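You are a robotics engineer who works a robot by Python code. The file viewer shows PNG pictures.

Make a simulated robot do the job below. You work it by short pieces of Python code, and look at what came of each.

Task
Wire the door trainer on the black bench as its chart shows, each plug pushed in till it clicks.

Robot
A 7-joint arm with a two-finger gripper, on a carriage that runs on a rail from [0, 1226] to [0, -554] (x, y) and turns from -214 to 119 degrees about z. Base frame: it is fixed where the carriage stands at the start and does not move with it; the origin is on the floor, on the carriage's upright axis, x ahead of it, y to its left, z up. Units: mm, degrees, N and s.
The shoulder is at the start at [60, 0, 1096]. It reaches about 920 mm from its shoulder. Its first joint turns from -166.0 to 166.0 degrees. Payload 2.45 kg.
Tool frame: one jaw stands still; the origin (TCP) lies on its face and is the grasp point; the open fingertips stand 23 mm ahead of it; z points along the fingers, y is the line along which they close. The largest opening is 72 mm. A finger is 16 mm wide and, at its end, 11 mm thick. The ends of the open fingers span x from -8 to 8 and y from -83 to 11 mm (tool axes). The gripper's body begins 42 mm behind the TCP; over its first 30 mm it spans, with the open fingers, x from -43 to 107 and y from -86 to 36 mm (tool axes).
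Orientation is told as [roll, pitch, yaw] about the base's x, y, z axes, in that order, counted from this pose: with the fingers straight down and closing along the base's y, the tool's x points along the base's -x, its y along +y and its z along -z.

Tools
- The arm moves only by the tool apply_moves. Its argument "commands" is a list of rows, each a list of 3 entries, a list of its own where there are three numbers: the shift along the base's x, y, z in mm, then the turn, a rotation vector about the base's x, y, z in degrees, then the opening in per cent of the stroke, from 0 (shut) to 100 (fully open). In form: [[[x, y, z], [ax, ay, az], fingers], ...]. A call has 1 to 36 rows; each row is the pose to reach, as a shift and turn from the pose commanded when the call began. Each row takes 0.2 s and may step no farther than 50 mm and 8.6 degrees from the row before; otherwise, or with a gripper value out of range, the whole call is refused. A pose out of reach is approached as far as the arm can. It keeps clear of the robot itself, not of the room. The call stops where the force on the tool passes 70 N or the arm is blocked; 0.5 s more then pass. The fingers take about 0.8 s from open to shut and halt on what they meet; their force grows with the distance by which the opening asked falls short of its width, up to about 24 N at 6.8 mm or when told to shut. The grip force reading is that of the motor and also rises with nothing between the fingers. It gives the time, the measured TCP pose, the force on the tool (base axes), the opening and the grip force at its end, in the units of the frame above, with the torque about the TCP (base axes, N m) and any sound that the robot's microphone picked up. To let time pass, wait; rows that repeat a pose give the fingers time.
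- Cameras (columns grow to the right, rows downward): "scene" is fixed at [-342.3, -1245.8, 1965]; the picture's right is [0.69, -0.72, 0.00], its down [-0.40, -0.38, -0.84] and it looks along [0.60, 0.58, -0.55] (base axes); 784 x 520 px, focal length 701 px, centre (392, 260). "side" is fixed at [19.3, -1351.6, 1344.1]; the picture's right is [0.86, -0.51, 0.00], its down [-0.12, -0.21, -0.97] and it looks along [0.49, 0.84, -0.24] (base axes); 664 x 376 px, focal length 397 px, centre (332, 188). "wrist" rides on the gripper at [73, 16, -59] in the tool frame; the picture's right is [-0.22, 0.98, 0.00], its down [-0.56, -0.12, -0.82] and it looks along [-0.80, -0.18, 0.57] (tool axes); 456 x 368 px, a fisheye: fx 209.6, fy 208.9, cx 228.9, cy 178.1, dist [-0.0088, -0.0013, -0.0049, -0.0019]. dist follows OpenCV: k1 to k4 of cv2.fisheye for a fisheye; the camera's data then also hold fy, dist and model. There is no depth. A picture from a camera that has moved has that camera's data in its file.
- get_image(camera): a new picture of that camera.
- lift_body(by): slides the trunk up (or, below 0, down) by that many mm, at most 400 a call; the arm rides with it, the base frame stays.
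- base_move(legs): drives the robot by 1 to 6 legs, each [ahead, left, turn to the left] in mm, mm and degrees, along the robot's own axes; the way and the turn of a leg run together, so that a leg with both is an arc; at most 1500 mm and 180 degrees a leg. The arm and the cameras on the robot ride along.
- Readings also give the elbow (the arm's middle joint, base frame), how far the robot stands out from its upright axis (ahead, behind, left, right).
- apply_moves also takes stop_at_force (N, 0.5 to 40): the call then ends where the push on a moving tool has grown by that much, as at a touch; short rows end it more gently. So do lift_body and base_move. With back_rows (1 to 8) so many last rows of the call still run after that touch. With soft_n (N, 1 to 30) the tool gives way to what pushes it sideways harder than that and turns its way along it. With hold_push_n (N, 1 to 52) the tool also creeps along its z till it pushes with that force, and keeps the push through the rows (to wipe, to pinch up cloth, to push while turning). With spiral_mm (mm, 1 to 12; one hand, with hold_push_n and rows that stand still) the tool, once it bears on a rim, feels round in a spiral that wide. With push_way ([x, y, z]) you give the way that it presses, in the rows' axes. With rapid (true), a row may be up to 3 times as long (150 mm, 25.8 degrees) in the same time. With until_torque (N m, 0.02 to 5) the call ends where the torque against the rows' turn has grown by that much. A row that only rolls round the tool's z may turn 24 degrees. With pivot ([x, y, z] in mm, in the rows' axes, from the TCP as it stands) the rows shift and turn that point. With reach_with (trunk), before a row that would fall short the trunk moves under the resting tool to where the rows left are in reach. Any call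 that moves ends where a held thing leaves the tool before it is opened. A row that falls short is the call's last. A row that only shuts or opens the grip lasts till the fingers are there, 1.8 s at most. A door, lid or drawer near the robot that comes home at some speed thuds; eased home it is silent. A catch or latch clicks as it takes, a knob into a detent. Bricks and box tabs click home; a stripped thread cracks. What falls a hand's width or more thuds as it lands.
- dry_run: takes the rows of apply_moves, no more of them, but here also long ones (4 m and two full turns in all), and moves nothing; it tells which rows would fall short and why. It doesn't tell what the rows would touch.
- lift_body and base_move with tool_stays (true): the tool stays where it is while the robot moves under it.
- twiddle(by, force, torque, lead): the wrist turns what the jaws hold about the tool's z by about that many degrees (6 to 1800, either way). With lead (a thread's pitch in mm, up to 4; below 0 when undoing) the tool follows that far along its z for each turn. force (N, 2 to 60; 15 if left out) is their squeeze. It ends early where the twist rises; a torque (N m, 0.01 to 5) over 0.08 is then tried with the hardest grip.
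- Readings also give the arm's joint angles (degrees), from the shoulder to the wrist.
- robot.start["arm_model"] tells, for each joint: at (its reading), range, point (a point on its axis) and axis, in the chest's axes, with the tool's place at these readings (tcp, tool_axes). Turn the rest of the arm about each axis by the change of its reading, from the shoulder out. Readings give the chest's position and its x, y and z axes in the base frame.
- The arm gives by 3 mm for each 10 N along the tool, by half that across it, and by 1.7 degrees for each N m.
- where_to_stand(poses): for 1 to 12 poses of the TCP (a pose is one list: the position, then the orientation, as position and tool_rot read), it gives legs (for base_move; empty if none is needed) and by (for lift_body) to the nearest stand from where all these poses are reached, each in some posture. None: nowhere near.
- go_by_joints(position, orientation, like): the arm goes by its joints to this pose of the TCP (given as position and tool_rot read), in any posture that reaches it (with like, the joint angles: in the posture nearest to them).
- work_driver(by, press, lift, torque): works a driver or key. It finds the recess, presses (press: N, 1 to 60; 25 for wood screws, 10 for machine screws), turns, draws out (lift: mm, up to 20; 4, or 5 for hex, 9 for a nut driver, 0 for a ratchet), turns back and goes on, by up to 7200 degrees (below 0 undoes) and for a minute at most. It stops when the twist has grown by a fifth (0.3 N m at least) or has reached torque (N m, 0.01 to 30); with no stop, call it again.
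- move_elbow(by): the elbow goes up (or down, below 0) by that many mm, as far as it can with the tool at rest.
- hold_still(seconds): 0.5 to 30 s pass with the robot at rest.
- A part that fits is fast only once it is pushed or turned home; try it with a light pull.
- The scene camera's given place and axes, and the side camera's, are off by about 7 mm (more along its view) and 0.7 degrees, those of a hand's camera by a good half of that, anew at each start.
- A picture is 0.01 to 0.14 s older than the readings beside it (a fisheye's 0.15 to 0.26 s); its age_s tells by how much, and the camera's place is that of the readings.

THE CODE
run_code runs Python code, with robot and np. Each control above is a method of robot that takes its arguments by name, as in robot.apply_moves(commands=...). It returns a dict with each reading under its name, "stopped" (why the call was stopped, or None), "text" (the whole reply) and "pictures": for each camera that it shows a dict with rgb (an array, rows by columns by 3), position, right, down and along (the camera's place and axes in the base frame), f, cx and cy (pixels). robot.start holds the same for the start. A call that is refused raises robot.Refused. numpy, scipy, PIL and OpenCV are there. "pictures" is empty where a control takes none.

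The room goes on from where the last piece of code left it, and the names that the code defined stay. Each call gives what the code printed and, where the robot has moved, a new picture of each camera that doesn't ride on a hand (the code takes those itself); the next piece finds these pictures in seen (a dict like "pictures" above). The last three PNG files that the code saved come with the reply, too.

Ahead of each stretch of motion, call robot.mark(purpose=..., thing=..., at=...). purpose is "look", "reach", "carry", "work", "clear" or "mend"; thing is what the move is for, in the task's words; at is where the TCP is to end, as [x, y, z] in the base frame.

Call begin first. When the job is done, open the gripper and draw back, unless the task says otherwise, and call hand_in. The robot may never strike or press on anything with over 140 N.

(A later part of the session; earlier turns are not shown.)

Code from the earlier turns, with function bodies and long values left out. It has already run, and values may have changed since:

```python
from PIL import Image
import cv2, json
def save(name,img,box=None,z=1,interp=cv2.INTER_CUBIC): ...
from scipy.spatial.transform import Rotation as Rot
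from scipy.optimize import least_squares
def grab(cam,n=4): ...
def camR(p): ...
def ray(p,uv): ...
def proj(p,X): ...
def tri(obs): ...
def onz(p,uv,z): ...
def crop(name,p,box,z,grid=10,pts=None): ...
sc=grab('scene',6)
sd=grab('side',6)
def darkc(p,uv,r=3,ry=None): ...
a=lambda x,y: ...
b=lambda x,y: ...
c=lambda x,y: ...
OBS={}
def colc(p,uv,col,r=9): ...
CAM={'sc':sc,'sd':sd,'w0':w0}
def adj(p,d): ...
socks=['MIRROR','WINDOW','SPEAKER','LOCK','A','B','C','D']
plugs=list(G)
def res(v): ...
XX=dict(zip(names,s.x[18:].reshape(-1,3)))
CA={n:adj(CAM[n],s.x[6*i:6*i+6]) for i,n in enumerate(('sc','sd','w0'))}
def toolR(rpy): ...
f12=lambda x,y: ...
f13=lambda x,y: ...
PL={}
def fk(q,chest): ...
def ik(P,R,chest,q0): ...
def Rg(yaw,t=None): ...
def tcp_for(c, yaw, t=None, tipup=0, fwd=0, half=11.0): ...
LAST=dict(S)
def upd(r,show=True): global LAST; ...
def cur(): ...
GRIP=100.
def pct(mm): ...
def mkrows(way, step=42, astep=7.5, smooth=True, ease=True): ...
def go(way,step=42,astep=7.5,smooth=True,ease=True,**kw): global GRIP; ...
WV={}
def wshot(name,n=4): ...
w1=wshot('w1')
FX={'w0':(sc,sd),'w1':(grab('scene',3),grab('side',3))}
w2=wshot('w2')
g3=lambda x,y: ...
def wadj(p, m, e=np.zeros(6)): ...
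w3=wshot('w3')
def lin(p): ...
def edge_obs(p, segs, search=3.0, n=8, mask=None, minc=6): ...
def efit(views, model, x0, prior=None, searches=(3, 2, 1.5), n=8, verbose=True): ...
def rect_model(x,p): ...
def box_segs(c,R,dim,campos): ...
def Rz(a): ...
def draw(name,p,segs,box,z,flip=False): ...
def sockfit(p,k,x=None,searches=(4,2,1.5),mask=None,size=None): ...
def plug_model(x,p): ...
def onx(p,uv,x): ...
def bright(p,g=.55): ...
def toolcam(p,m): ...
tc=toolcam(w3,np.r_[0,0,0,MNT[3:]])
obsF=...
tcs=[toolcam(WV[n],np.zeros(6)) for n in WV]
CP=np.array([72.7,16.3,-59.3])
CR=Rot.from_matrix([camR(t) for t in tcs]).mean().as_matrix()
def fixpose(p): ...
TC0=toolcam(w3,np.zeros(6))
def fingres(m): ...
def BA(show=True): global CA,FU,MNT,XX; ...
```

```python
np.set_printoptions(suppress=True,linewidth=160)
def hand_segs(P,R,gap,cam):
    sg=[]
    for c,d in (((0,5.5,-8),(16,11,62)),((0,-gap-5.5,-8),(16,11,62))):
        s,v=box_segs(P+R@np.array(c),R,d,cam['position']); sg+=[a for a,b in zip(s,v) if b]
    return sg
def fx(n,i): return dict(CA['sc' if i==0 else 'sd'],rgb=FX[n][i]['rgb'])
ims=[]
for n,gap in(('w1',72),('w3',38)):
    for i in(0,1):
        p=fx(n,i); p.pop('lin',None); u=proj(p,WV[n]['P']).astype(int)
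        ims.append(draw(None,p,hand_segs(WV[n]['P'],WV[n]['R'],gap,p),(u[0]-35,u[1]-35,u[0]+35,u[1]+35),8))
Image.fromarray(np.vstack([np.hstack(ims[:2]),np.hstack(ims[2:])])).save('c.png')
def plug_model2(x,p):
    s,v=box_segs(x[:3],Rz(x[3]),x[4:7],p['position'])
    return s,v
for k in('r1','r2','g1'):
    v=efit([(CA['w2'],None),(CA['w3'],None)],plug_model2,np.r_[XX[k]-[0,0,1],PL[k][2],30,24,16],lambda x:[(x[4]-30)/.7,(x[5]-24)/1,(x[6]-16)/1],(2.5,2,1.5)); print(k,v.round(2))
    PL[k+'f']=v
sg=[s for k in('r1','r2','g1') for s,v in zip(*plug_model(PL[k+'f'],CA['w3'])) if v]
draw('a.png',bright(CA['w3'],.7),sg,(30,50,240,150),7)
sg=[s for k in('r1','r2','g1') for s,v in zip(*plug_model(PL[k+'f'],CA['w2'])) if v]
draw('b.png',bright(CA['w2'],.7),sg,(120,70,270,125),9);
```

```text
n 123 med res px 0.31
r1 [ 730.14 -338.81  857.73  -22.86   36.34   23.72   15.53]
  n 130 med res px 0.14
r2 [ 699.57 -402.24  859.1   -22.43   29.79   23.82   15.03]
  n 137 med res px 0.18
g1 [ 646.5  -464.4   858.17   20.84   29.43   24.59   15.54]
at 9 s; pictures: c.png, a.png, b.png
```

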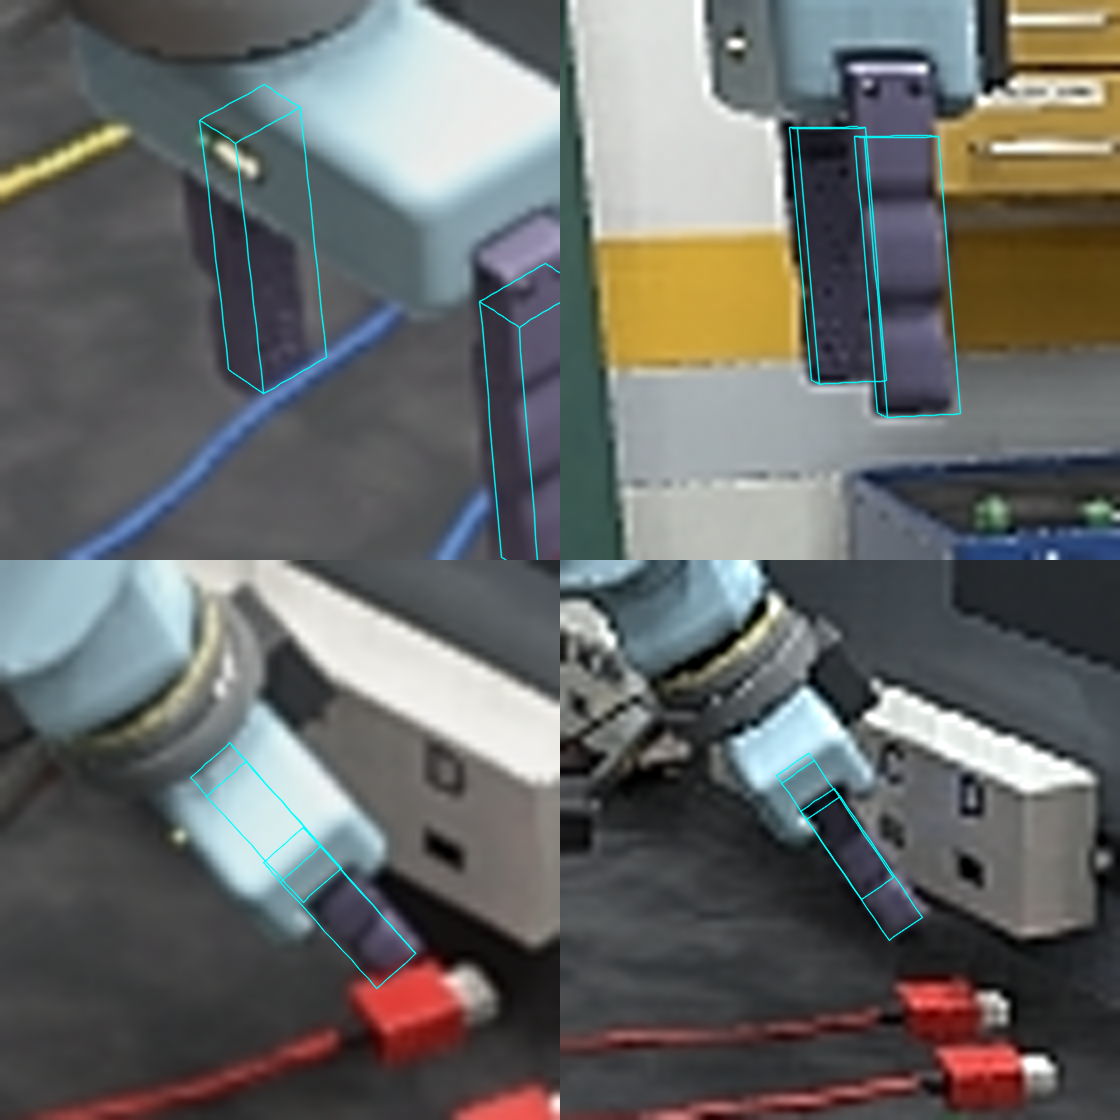

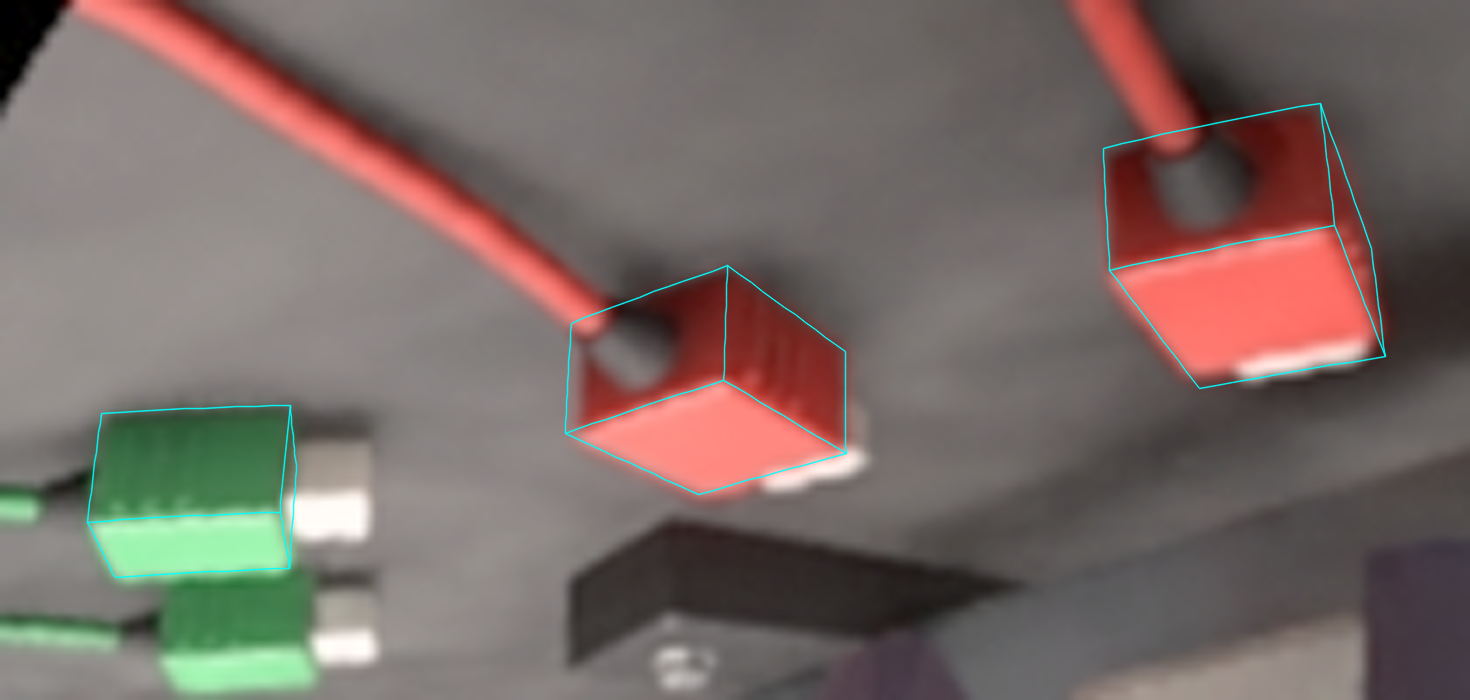

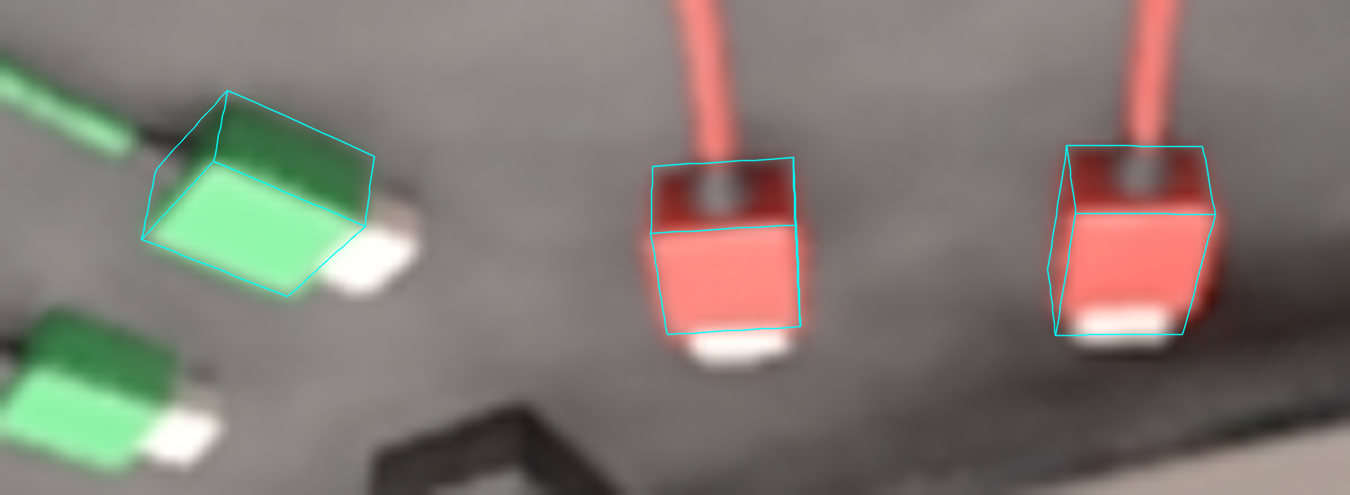

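```python
def tbox(P,R,lo,hi,cam):
    lo=np.array(lo,float);hi=np.array(hi,float); s,v=box_segs(P+R@((lo+hi)/2),R,hi-lo,cam['position']); return [a for a,b in zip(s,v) if b]
ims=[]
for n in('w1','w2','w3'):
    row=[]
    for i in(0,1):
        p=fx(n,i); P,R=WV[n]['P'],WV[n]['R']; u=proj(p,P+R@np.array([10,0,-55])).astype(int); h=60 if n=='w1' else 40
        sg=tbox(P,R,(-43,-18,-76),(-24,18,-42),p)+tbox(P,R,(-24,-86,-72),(24,36,-42),p)
        row.append(cv2.resize(draw(None,bright(p,.7),sg,(u[0]-h,u[1]-h,u[0]+h,u[1]+h),8),(640,640),interpolation=cv2.INTER_AREA))
    Image.fromarray(np.hstack(row)).save({'w1':'a','w2':'b','w3':'c'}[n]+'.png')
```

```text
at 9 s; pictures: a.png, b.png, c.png
```

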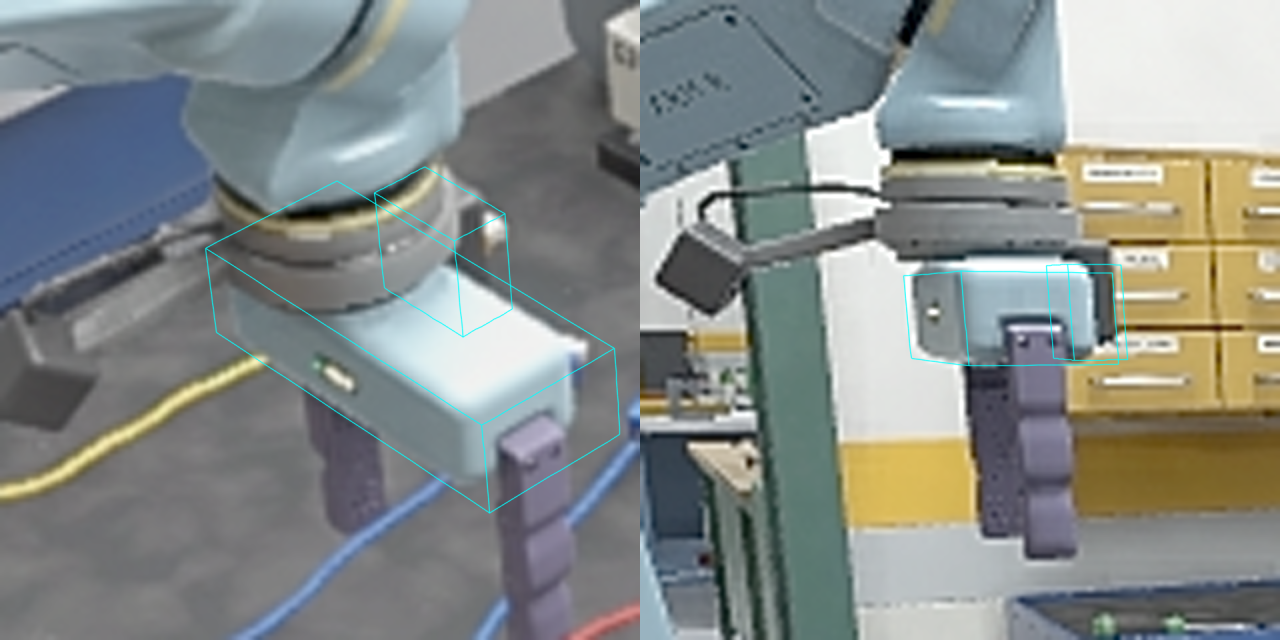

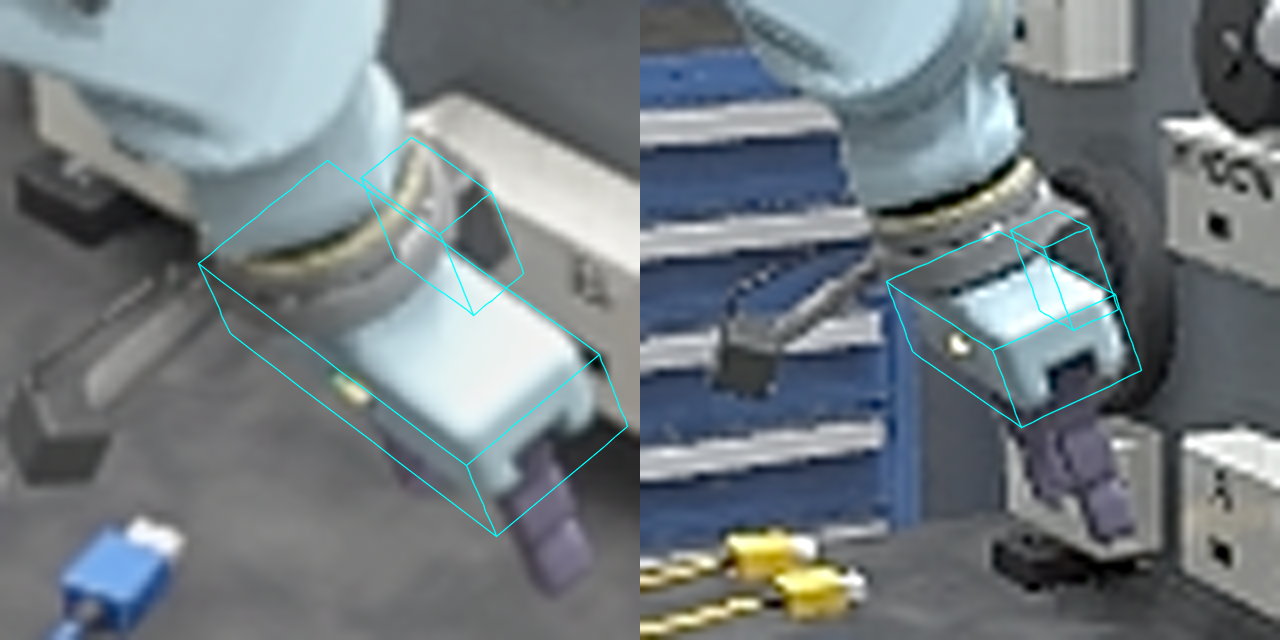

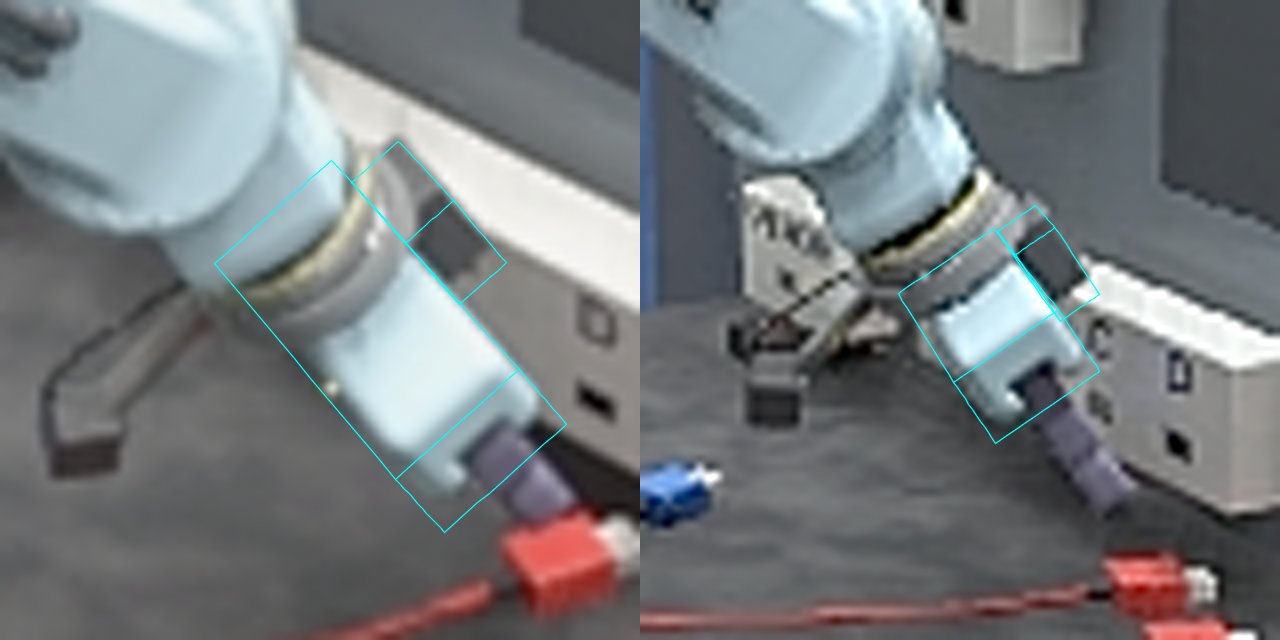

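```python
TILT=35; ZT=850.3; ZP=858.2
def cur():
    p=fixpose(dict(robot.get_image(camera='wrist')['pictures']['wrist'])); return p['P'],p['R']
def wshot(name,n=4):
    p=fixpose(grab('wrist',n)); WV[name]=p; return wadj(p,MNT)
c=np.array([727.2,-337.6,ZP]); Rr=Rg(-21.5)
Pg=tcp_for(c,-21.5,tipup=-1.9,fwd=-2,half=14.5)
print(Pg)
robot.mark(purpose='reach',thing='red plug for socket A',at=Pg.round(0).tolist())
go([(Pg-Rr[:,2]*16,Rr,pct(36))],step=25)
go([(Pg,Rr,pct(36))],step=5,ease=False,stop_at_force=4)
w4=wshot('w4'); print(w4['P'],Pg)
sg=[s for s,v in zip(*box_segs(c,Rz(-22.5),(30,24,16),w4['position'])) if v]
draw('a.png',bright(w4,.7),sg,(120,70,300,210),7)
crop('c.png',grab('side',3),(300,170,400,270),9,10)
```

```text
[ 718.37912401 -318.54096406  875.14049702]
t 10.1 pos [709.7, -316.3, 887.6] rot [0.1, -35.2, -21.5] F [0.1, -0.2, -0.5] T [-0.01, -0.01, 0.0] gap 35.5 gf 0.0 q [-13.0, 44.0, -27.0, 94.0, 30.0, 16.0, -15.0] chest [-1.1, -231.2, 955.5] | stopped: None
    ["joints allow a turn about the tool's z of: [230.0, -240.0]"]
t 11.1 pos [718.5, -317.8, 877.7] rot [0.1, -35.2, -21.5] F [0.3, -1.7, -0.8] T [0.04, -0.01, 0.04] gap 35.5 gf 0.0 q [-12.0, 46.0, -27.0, 92.0, 30.0, 16.0, -15.0] chest [-1.2, -231.2, 955.5] | stopped: None
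    ["joints allow a turn about the tool's z of: [230.0, -240.0]"]
[ 717.48016192 -316.9302973   875.58387736] [ 718.37912401 -318.54096406  875.14049702]
at 11 s; pictures: scene, side, a.png, c.png
```

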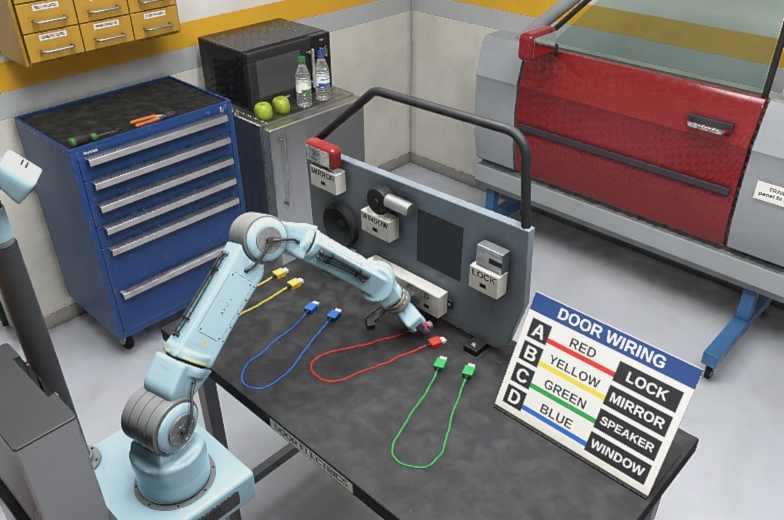

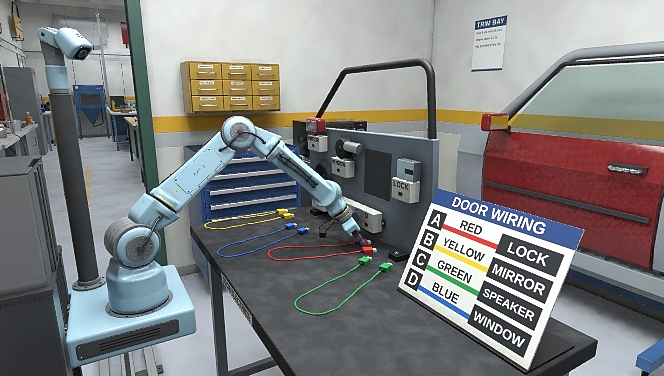

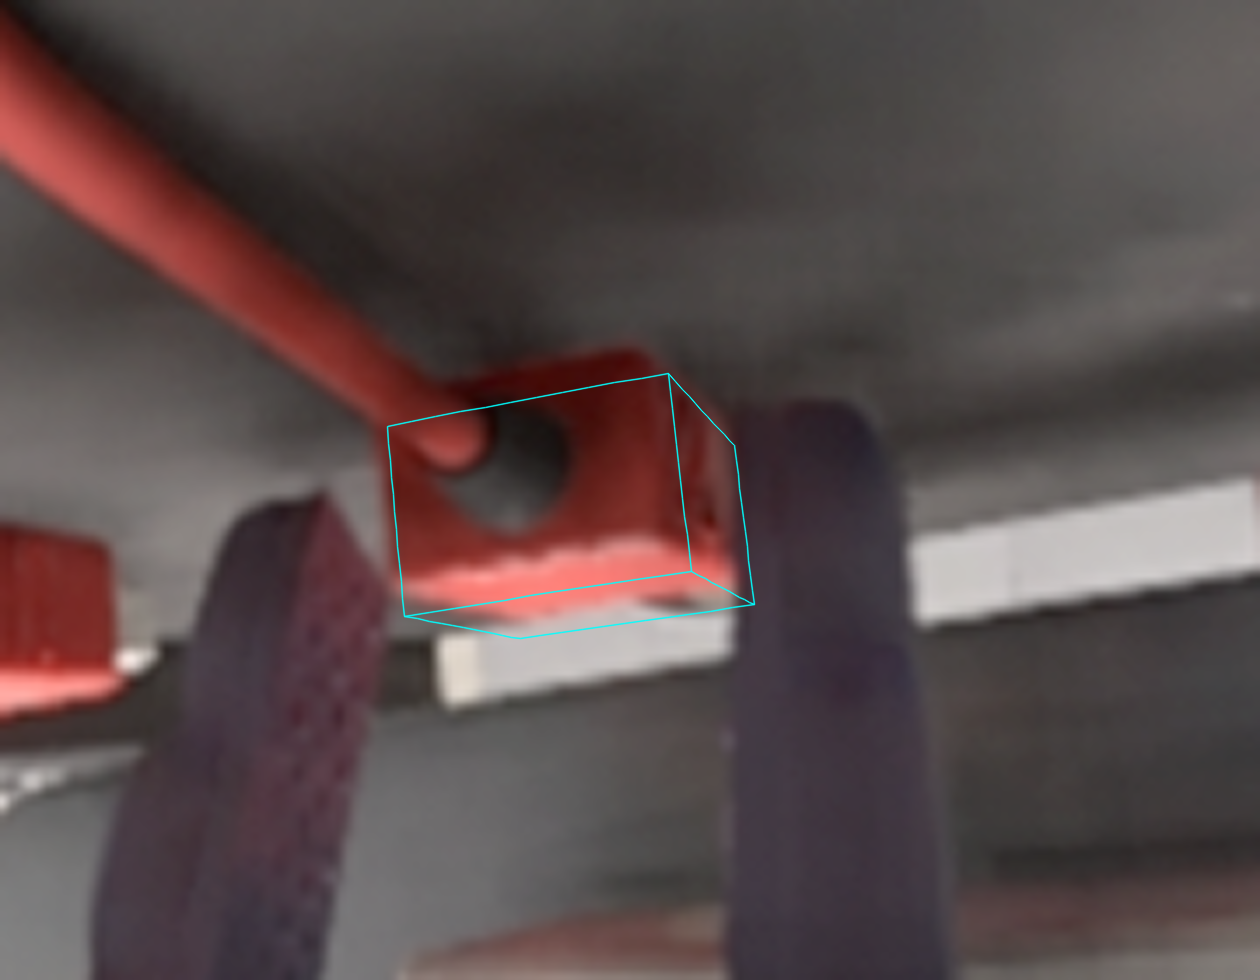

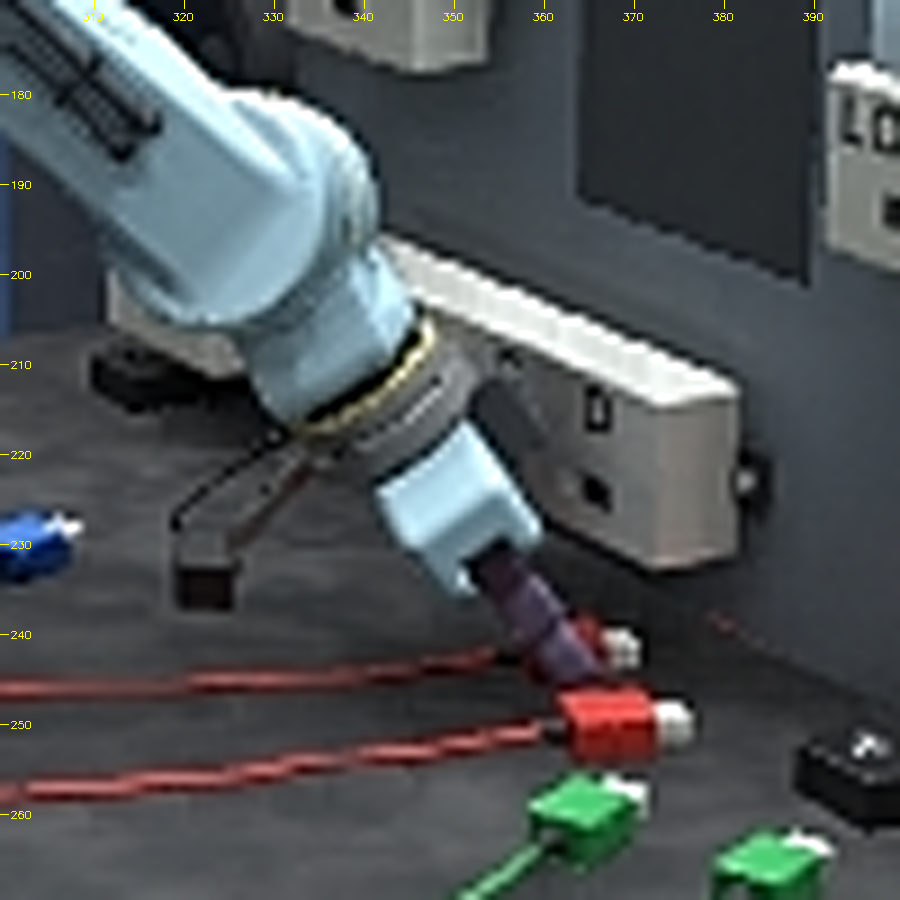

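```python
fingmask=lambda u: (u[0]>222.5 and u[0]<260 and u[1]>124)
x0=np.r_[c+[-.6,-1.5,-2.3],-22.5,30,24,16]
v=efit([(w4,fingmask)],plug_model2,x0,lambda x:[(x[4]-30)/.1,(x[0]-x0[0])/.3,(x[3]+22.5)/1],(3,2,1.5),n=12); print(v.round(2))
print('in tool',(w4['R'].T@(v[:3]-w4['P'])).round(2))
sg=[s for s,vv in zip(*plug_model2(v,w4)) if vv]
draw('a.png',bright(w4,.7),sg,(150,100,260,180),12)
print(LAST['joint angles'],LAST['chest position'],fk(LAST['joint angles'],np.array(LAST['chest position']))[0])
```

```text
n 91 med res px 0.25
[ 726.45 -338.29  855.71  -21.53   30.06   23.25   16.34]
in tool [ -1.76 -16.61  25.54]
[-11.8, 46.0, -26.7, 91.7, 30.3, 15.6, -15.1] [-1.2, -231.2, 955.5] [ 716.23619141 -319.45044546  875.33887886]
at 11 s; pictures: a.png
```

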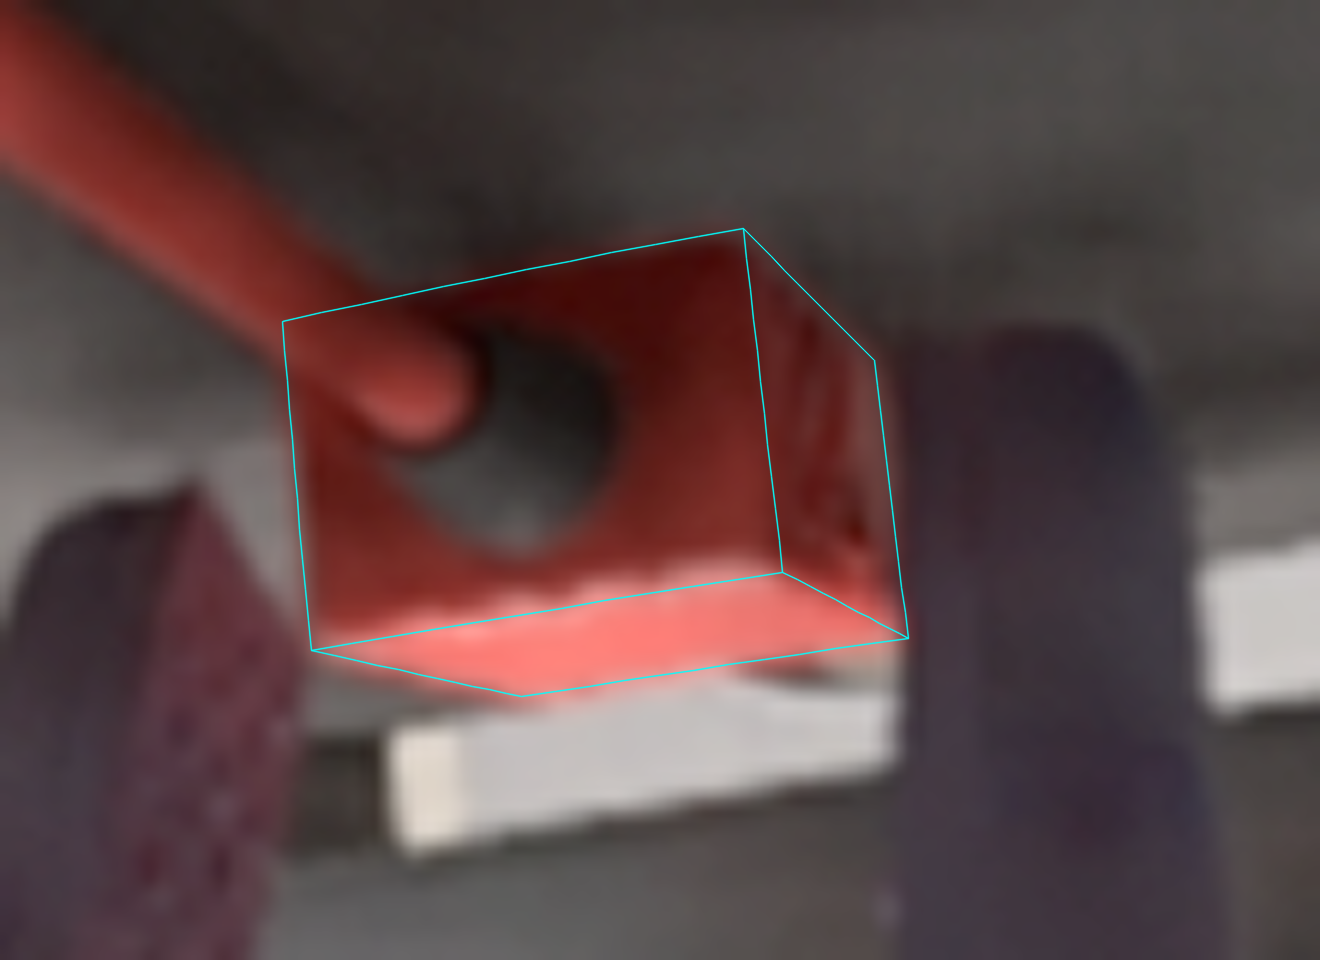

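```python
CMD=[np.array([718.0,-317.3,877.0]),toolR([0.05,-35.15,-21.5])]
HIST=[]
def camcur():
    p=fixpose(dict(robot.get_image(camera='wrist')['pictures']['wrist'])); return p['P'],p['R']
def cur(): return CMD[0].copy(),CMD[1].copy()
def run(rows,**kw):
    global GRIP,CMD
    r=robot.apply_moves(commands=rows,**kw); GRIP=rows[-1][2]; upd(r)
    CMD=[CMD[0]+np.array(rows[-1][0]),Rot.from_rotvec(np.radians(rows[-1][1])).as_matrix()@CMD[1]]
    Pc,Rc=camcur(); Pr=np.array(r['position']); Rr_=toolR(r['tool_rot'])
    dr=lambda R:np.degrees(Rot.from_matrix(R@CMD[1].T).as_rotvec()).round(2)
    print('    cmd',CMD[0].round(1),'read-cmd',(Pr-CMD[0]).round(1),dr(Rr_),'cam-cmd',(Pc-CMD[0]).round(1),dr(Rc))
    HIST.append((CMD[0].copy(),Pr,Pc))
    if r['stopped'] or 'hold_push_n' in kw or 'soft_n' in kw:
        CMD=[(Pr+Pc)/2,Rot.from_matrix([Rr_,Rc]).mean().as_matrix()]
    return r
def go(way,step=42,astep=7.5,smooth=True,ease=True,**kw):
    return run(mkrows(way,step,astep,smooth,ease),**kw)
d=(-4.0*CMD[1][:,1]+np.array([0,0,-2.6])).round(2).tolist()
run([[d,[0,0,0],pct(29)],[d,[0,0,0],0],[d,[0,0,0],0]])
w5=wshot('w5')
crop('a.png',bright(w5,.7),(150,100,260,180),12,10)
```

```text
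t 12.0 pos [717.6, -319.7, 874.3] rot [-0.5, -35.0, -21.1] F [0.3, 0.3, 1.1] T [0.01, 0.02, -0.02] gap 23.0 gf 23.6 q [-12.0, 46.0, -27.0, 92.0, 30.0, 16.0, -15.0] chest [-1.2, -231.1, 955.5] | stopped: None
    ['mean force: [0.38, -0.25, 1.82]', "joints allow a turn about the tool's z of: [230.0, -240.0]"]
    cmd [ 716.5 -321.   874.4] read-cmd [ 1.1  1.3 -0.1] [-0.36  0.3   0.08] cam-cmd [ 0.2  1.8 -1. ] [-0.41  0.23 -0.07]
at 12 s; pictures: scene, side, a.png
```

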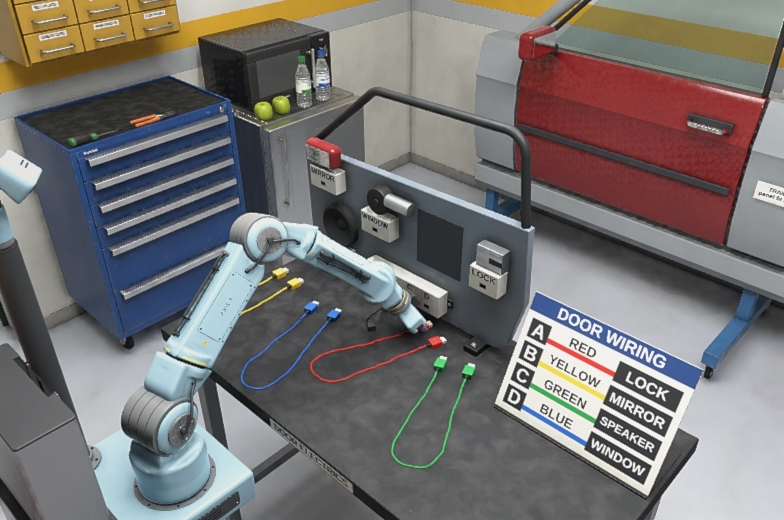

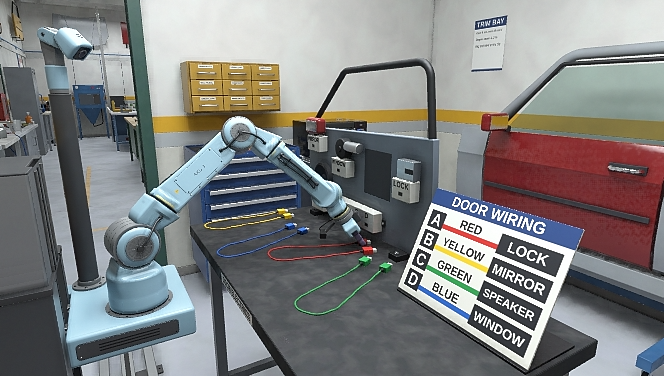

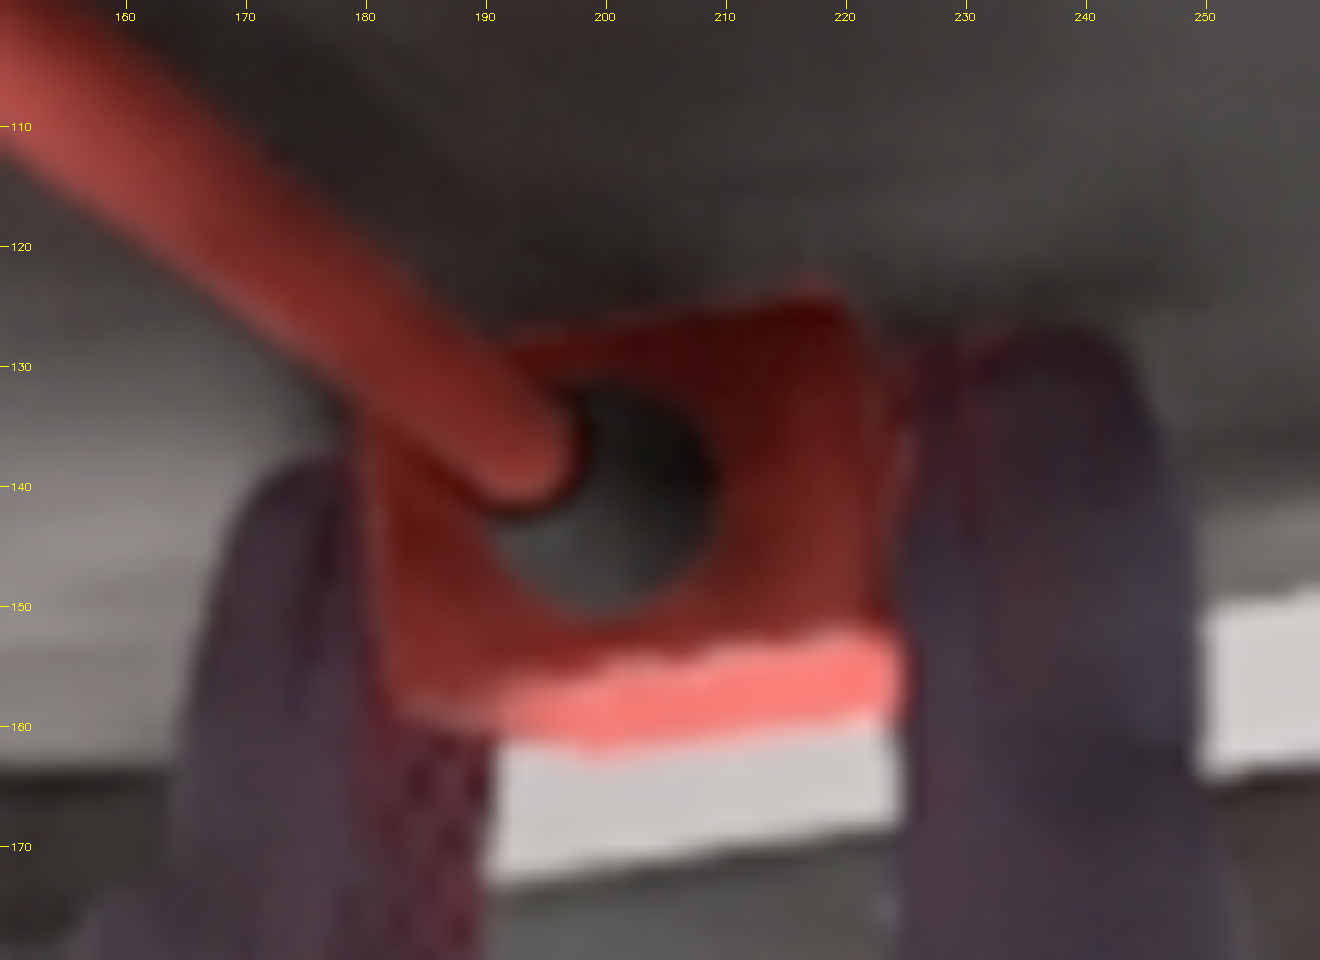

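```python
def held_model_factory(p):
    # plug in the tool frame: x = centre (3), pitch angle about tool y, dims
    def model(x,cam):
        Rp=p['R']@plugR(x[3]); return box_segs(p['P']+p['R']@x[:3],Rp,x[4:7],cam['position'])
    return model
def plugR(t): return Rg(0,t).T     # plug axes in the tool frame when grasped at tilt t
def heldmask(u): return u[0]>222.0
def fit_held(p,x0,sig=(.3,.3),show=None):
    x0=np.array(x0,float); fw=plugR(x0[3])[:,0]
    base=held_model_factory(p)
    v=efit([(p,heldmask)],base,x0,lambda x:[(x[:3]-x0[:3])@fw/sig[0],(x[3]-x0[3])/sig[1],(x[4]-30)/.05,(x[5]-23.5)/.2,(x[6]-16.2)/.2,(x[1]-x0[1])/.6],(2.5,2,1.5),n=12)
    rel=plugR(v[3]).T@(v[:3]-[0,0,23]); print('  held',v.round(2),'rel tip (fwd,y,up)',rel.round(2))
    if show: draw(show,bright(p,.7),[s for s,vv in zip(*base(v,p)) if vv],(150,105,260,200),11)
    return v
H=fit_held(w5,np.r_[plugR(35)@[2.9,-11.8,1.5]+[0,0,23],35,30,23.5,16.2],show='b.png')
def tcp_held(c,yaw=0,H_=None):
    h=H if H_ is None else H_; R=Rg(yaw,h[3]); return np.array(c,float)-R@h[:3],R
sA=XX['A']
robot.mark(purpose='carry',thing='red plug to socket A',at=tcp_held(sA-[15,0,0])[0].round(0).tolist())
way=[(*tcp_held([688,-324,868],-19),0),(*tcp_held([672,-265,905],-8),0),(*tcp_held(sA+[-49,3,-12]),0)]
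go(way,step=32)
w6=wshot('w6')
crop('a.png',bright(w6,.7),(0,0,456,368),3,20)
```

```text
n 69 med res px 0.17
  held [ -3.76 -13.01  22.39  33.57  30.    23.66  16.35] rel tip (fwd,y,up) [  2.79 -13.01   2.59]
t 14.0 pos [672.1, -151.1, 924.8] rot [-0.5, -33.4, 0.3] F [-0.4, -1.3, -0.2] T [0.02, -0.03, 0.03] gap 23.0 gf 23.9 q [-25.0, 36.0, -24.0, 100.0, 26.0, 18.0, -22.0] chest [-1.2, -231.1, 955.5] | stopped: None
    ["joints allow a turn about the tool's z of: [240.0, -230.0]"]
    cmd [ 670.8 -150.2  925. ] read-cmd [ 1.3 -0.9 -0.2] [-0.42  0.17  0.02] cam-cmd [ 1.2  1.9 -1.9] [-0.38  0.21 -0.06]
at 14 s; pictures: scene, side, b.png, a.png
```

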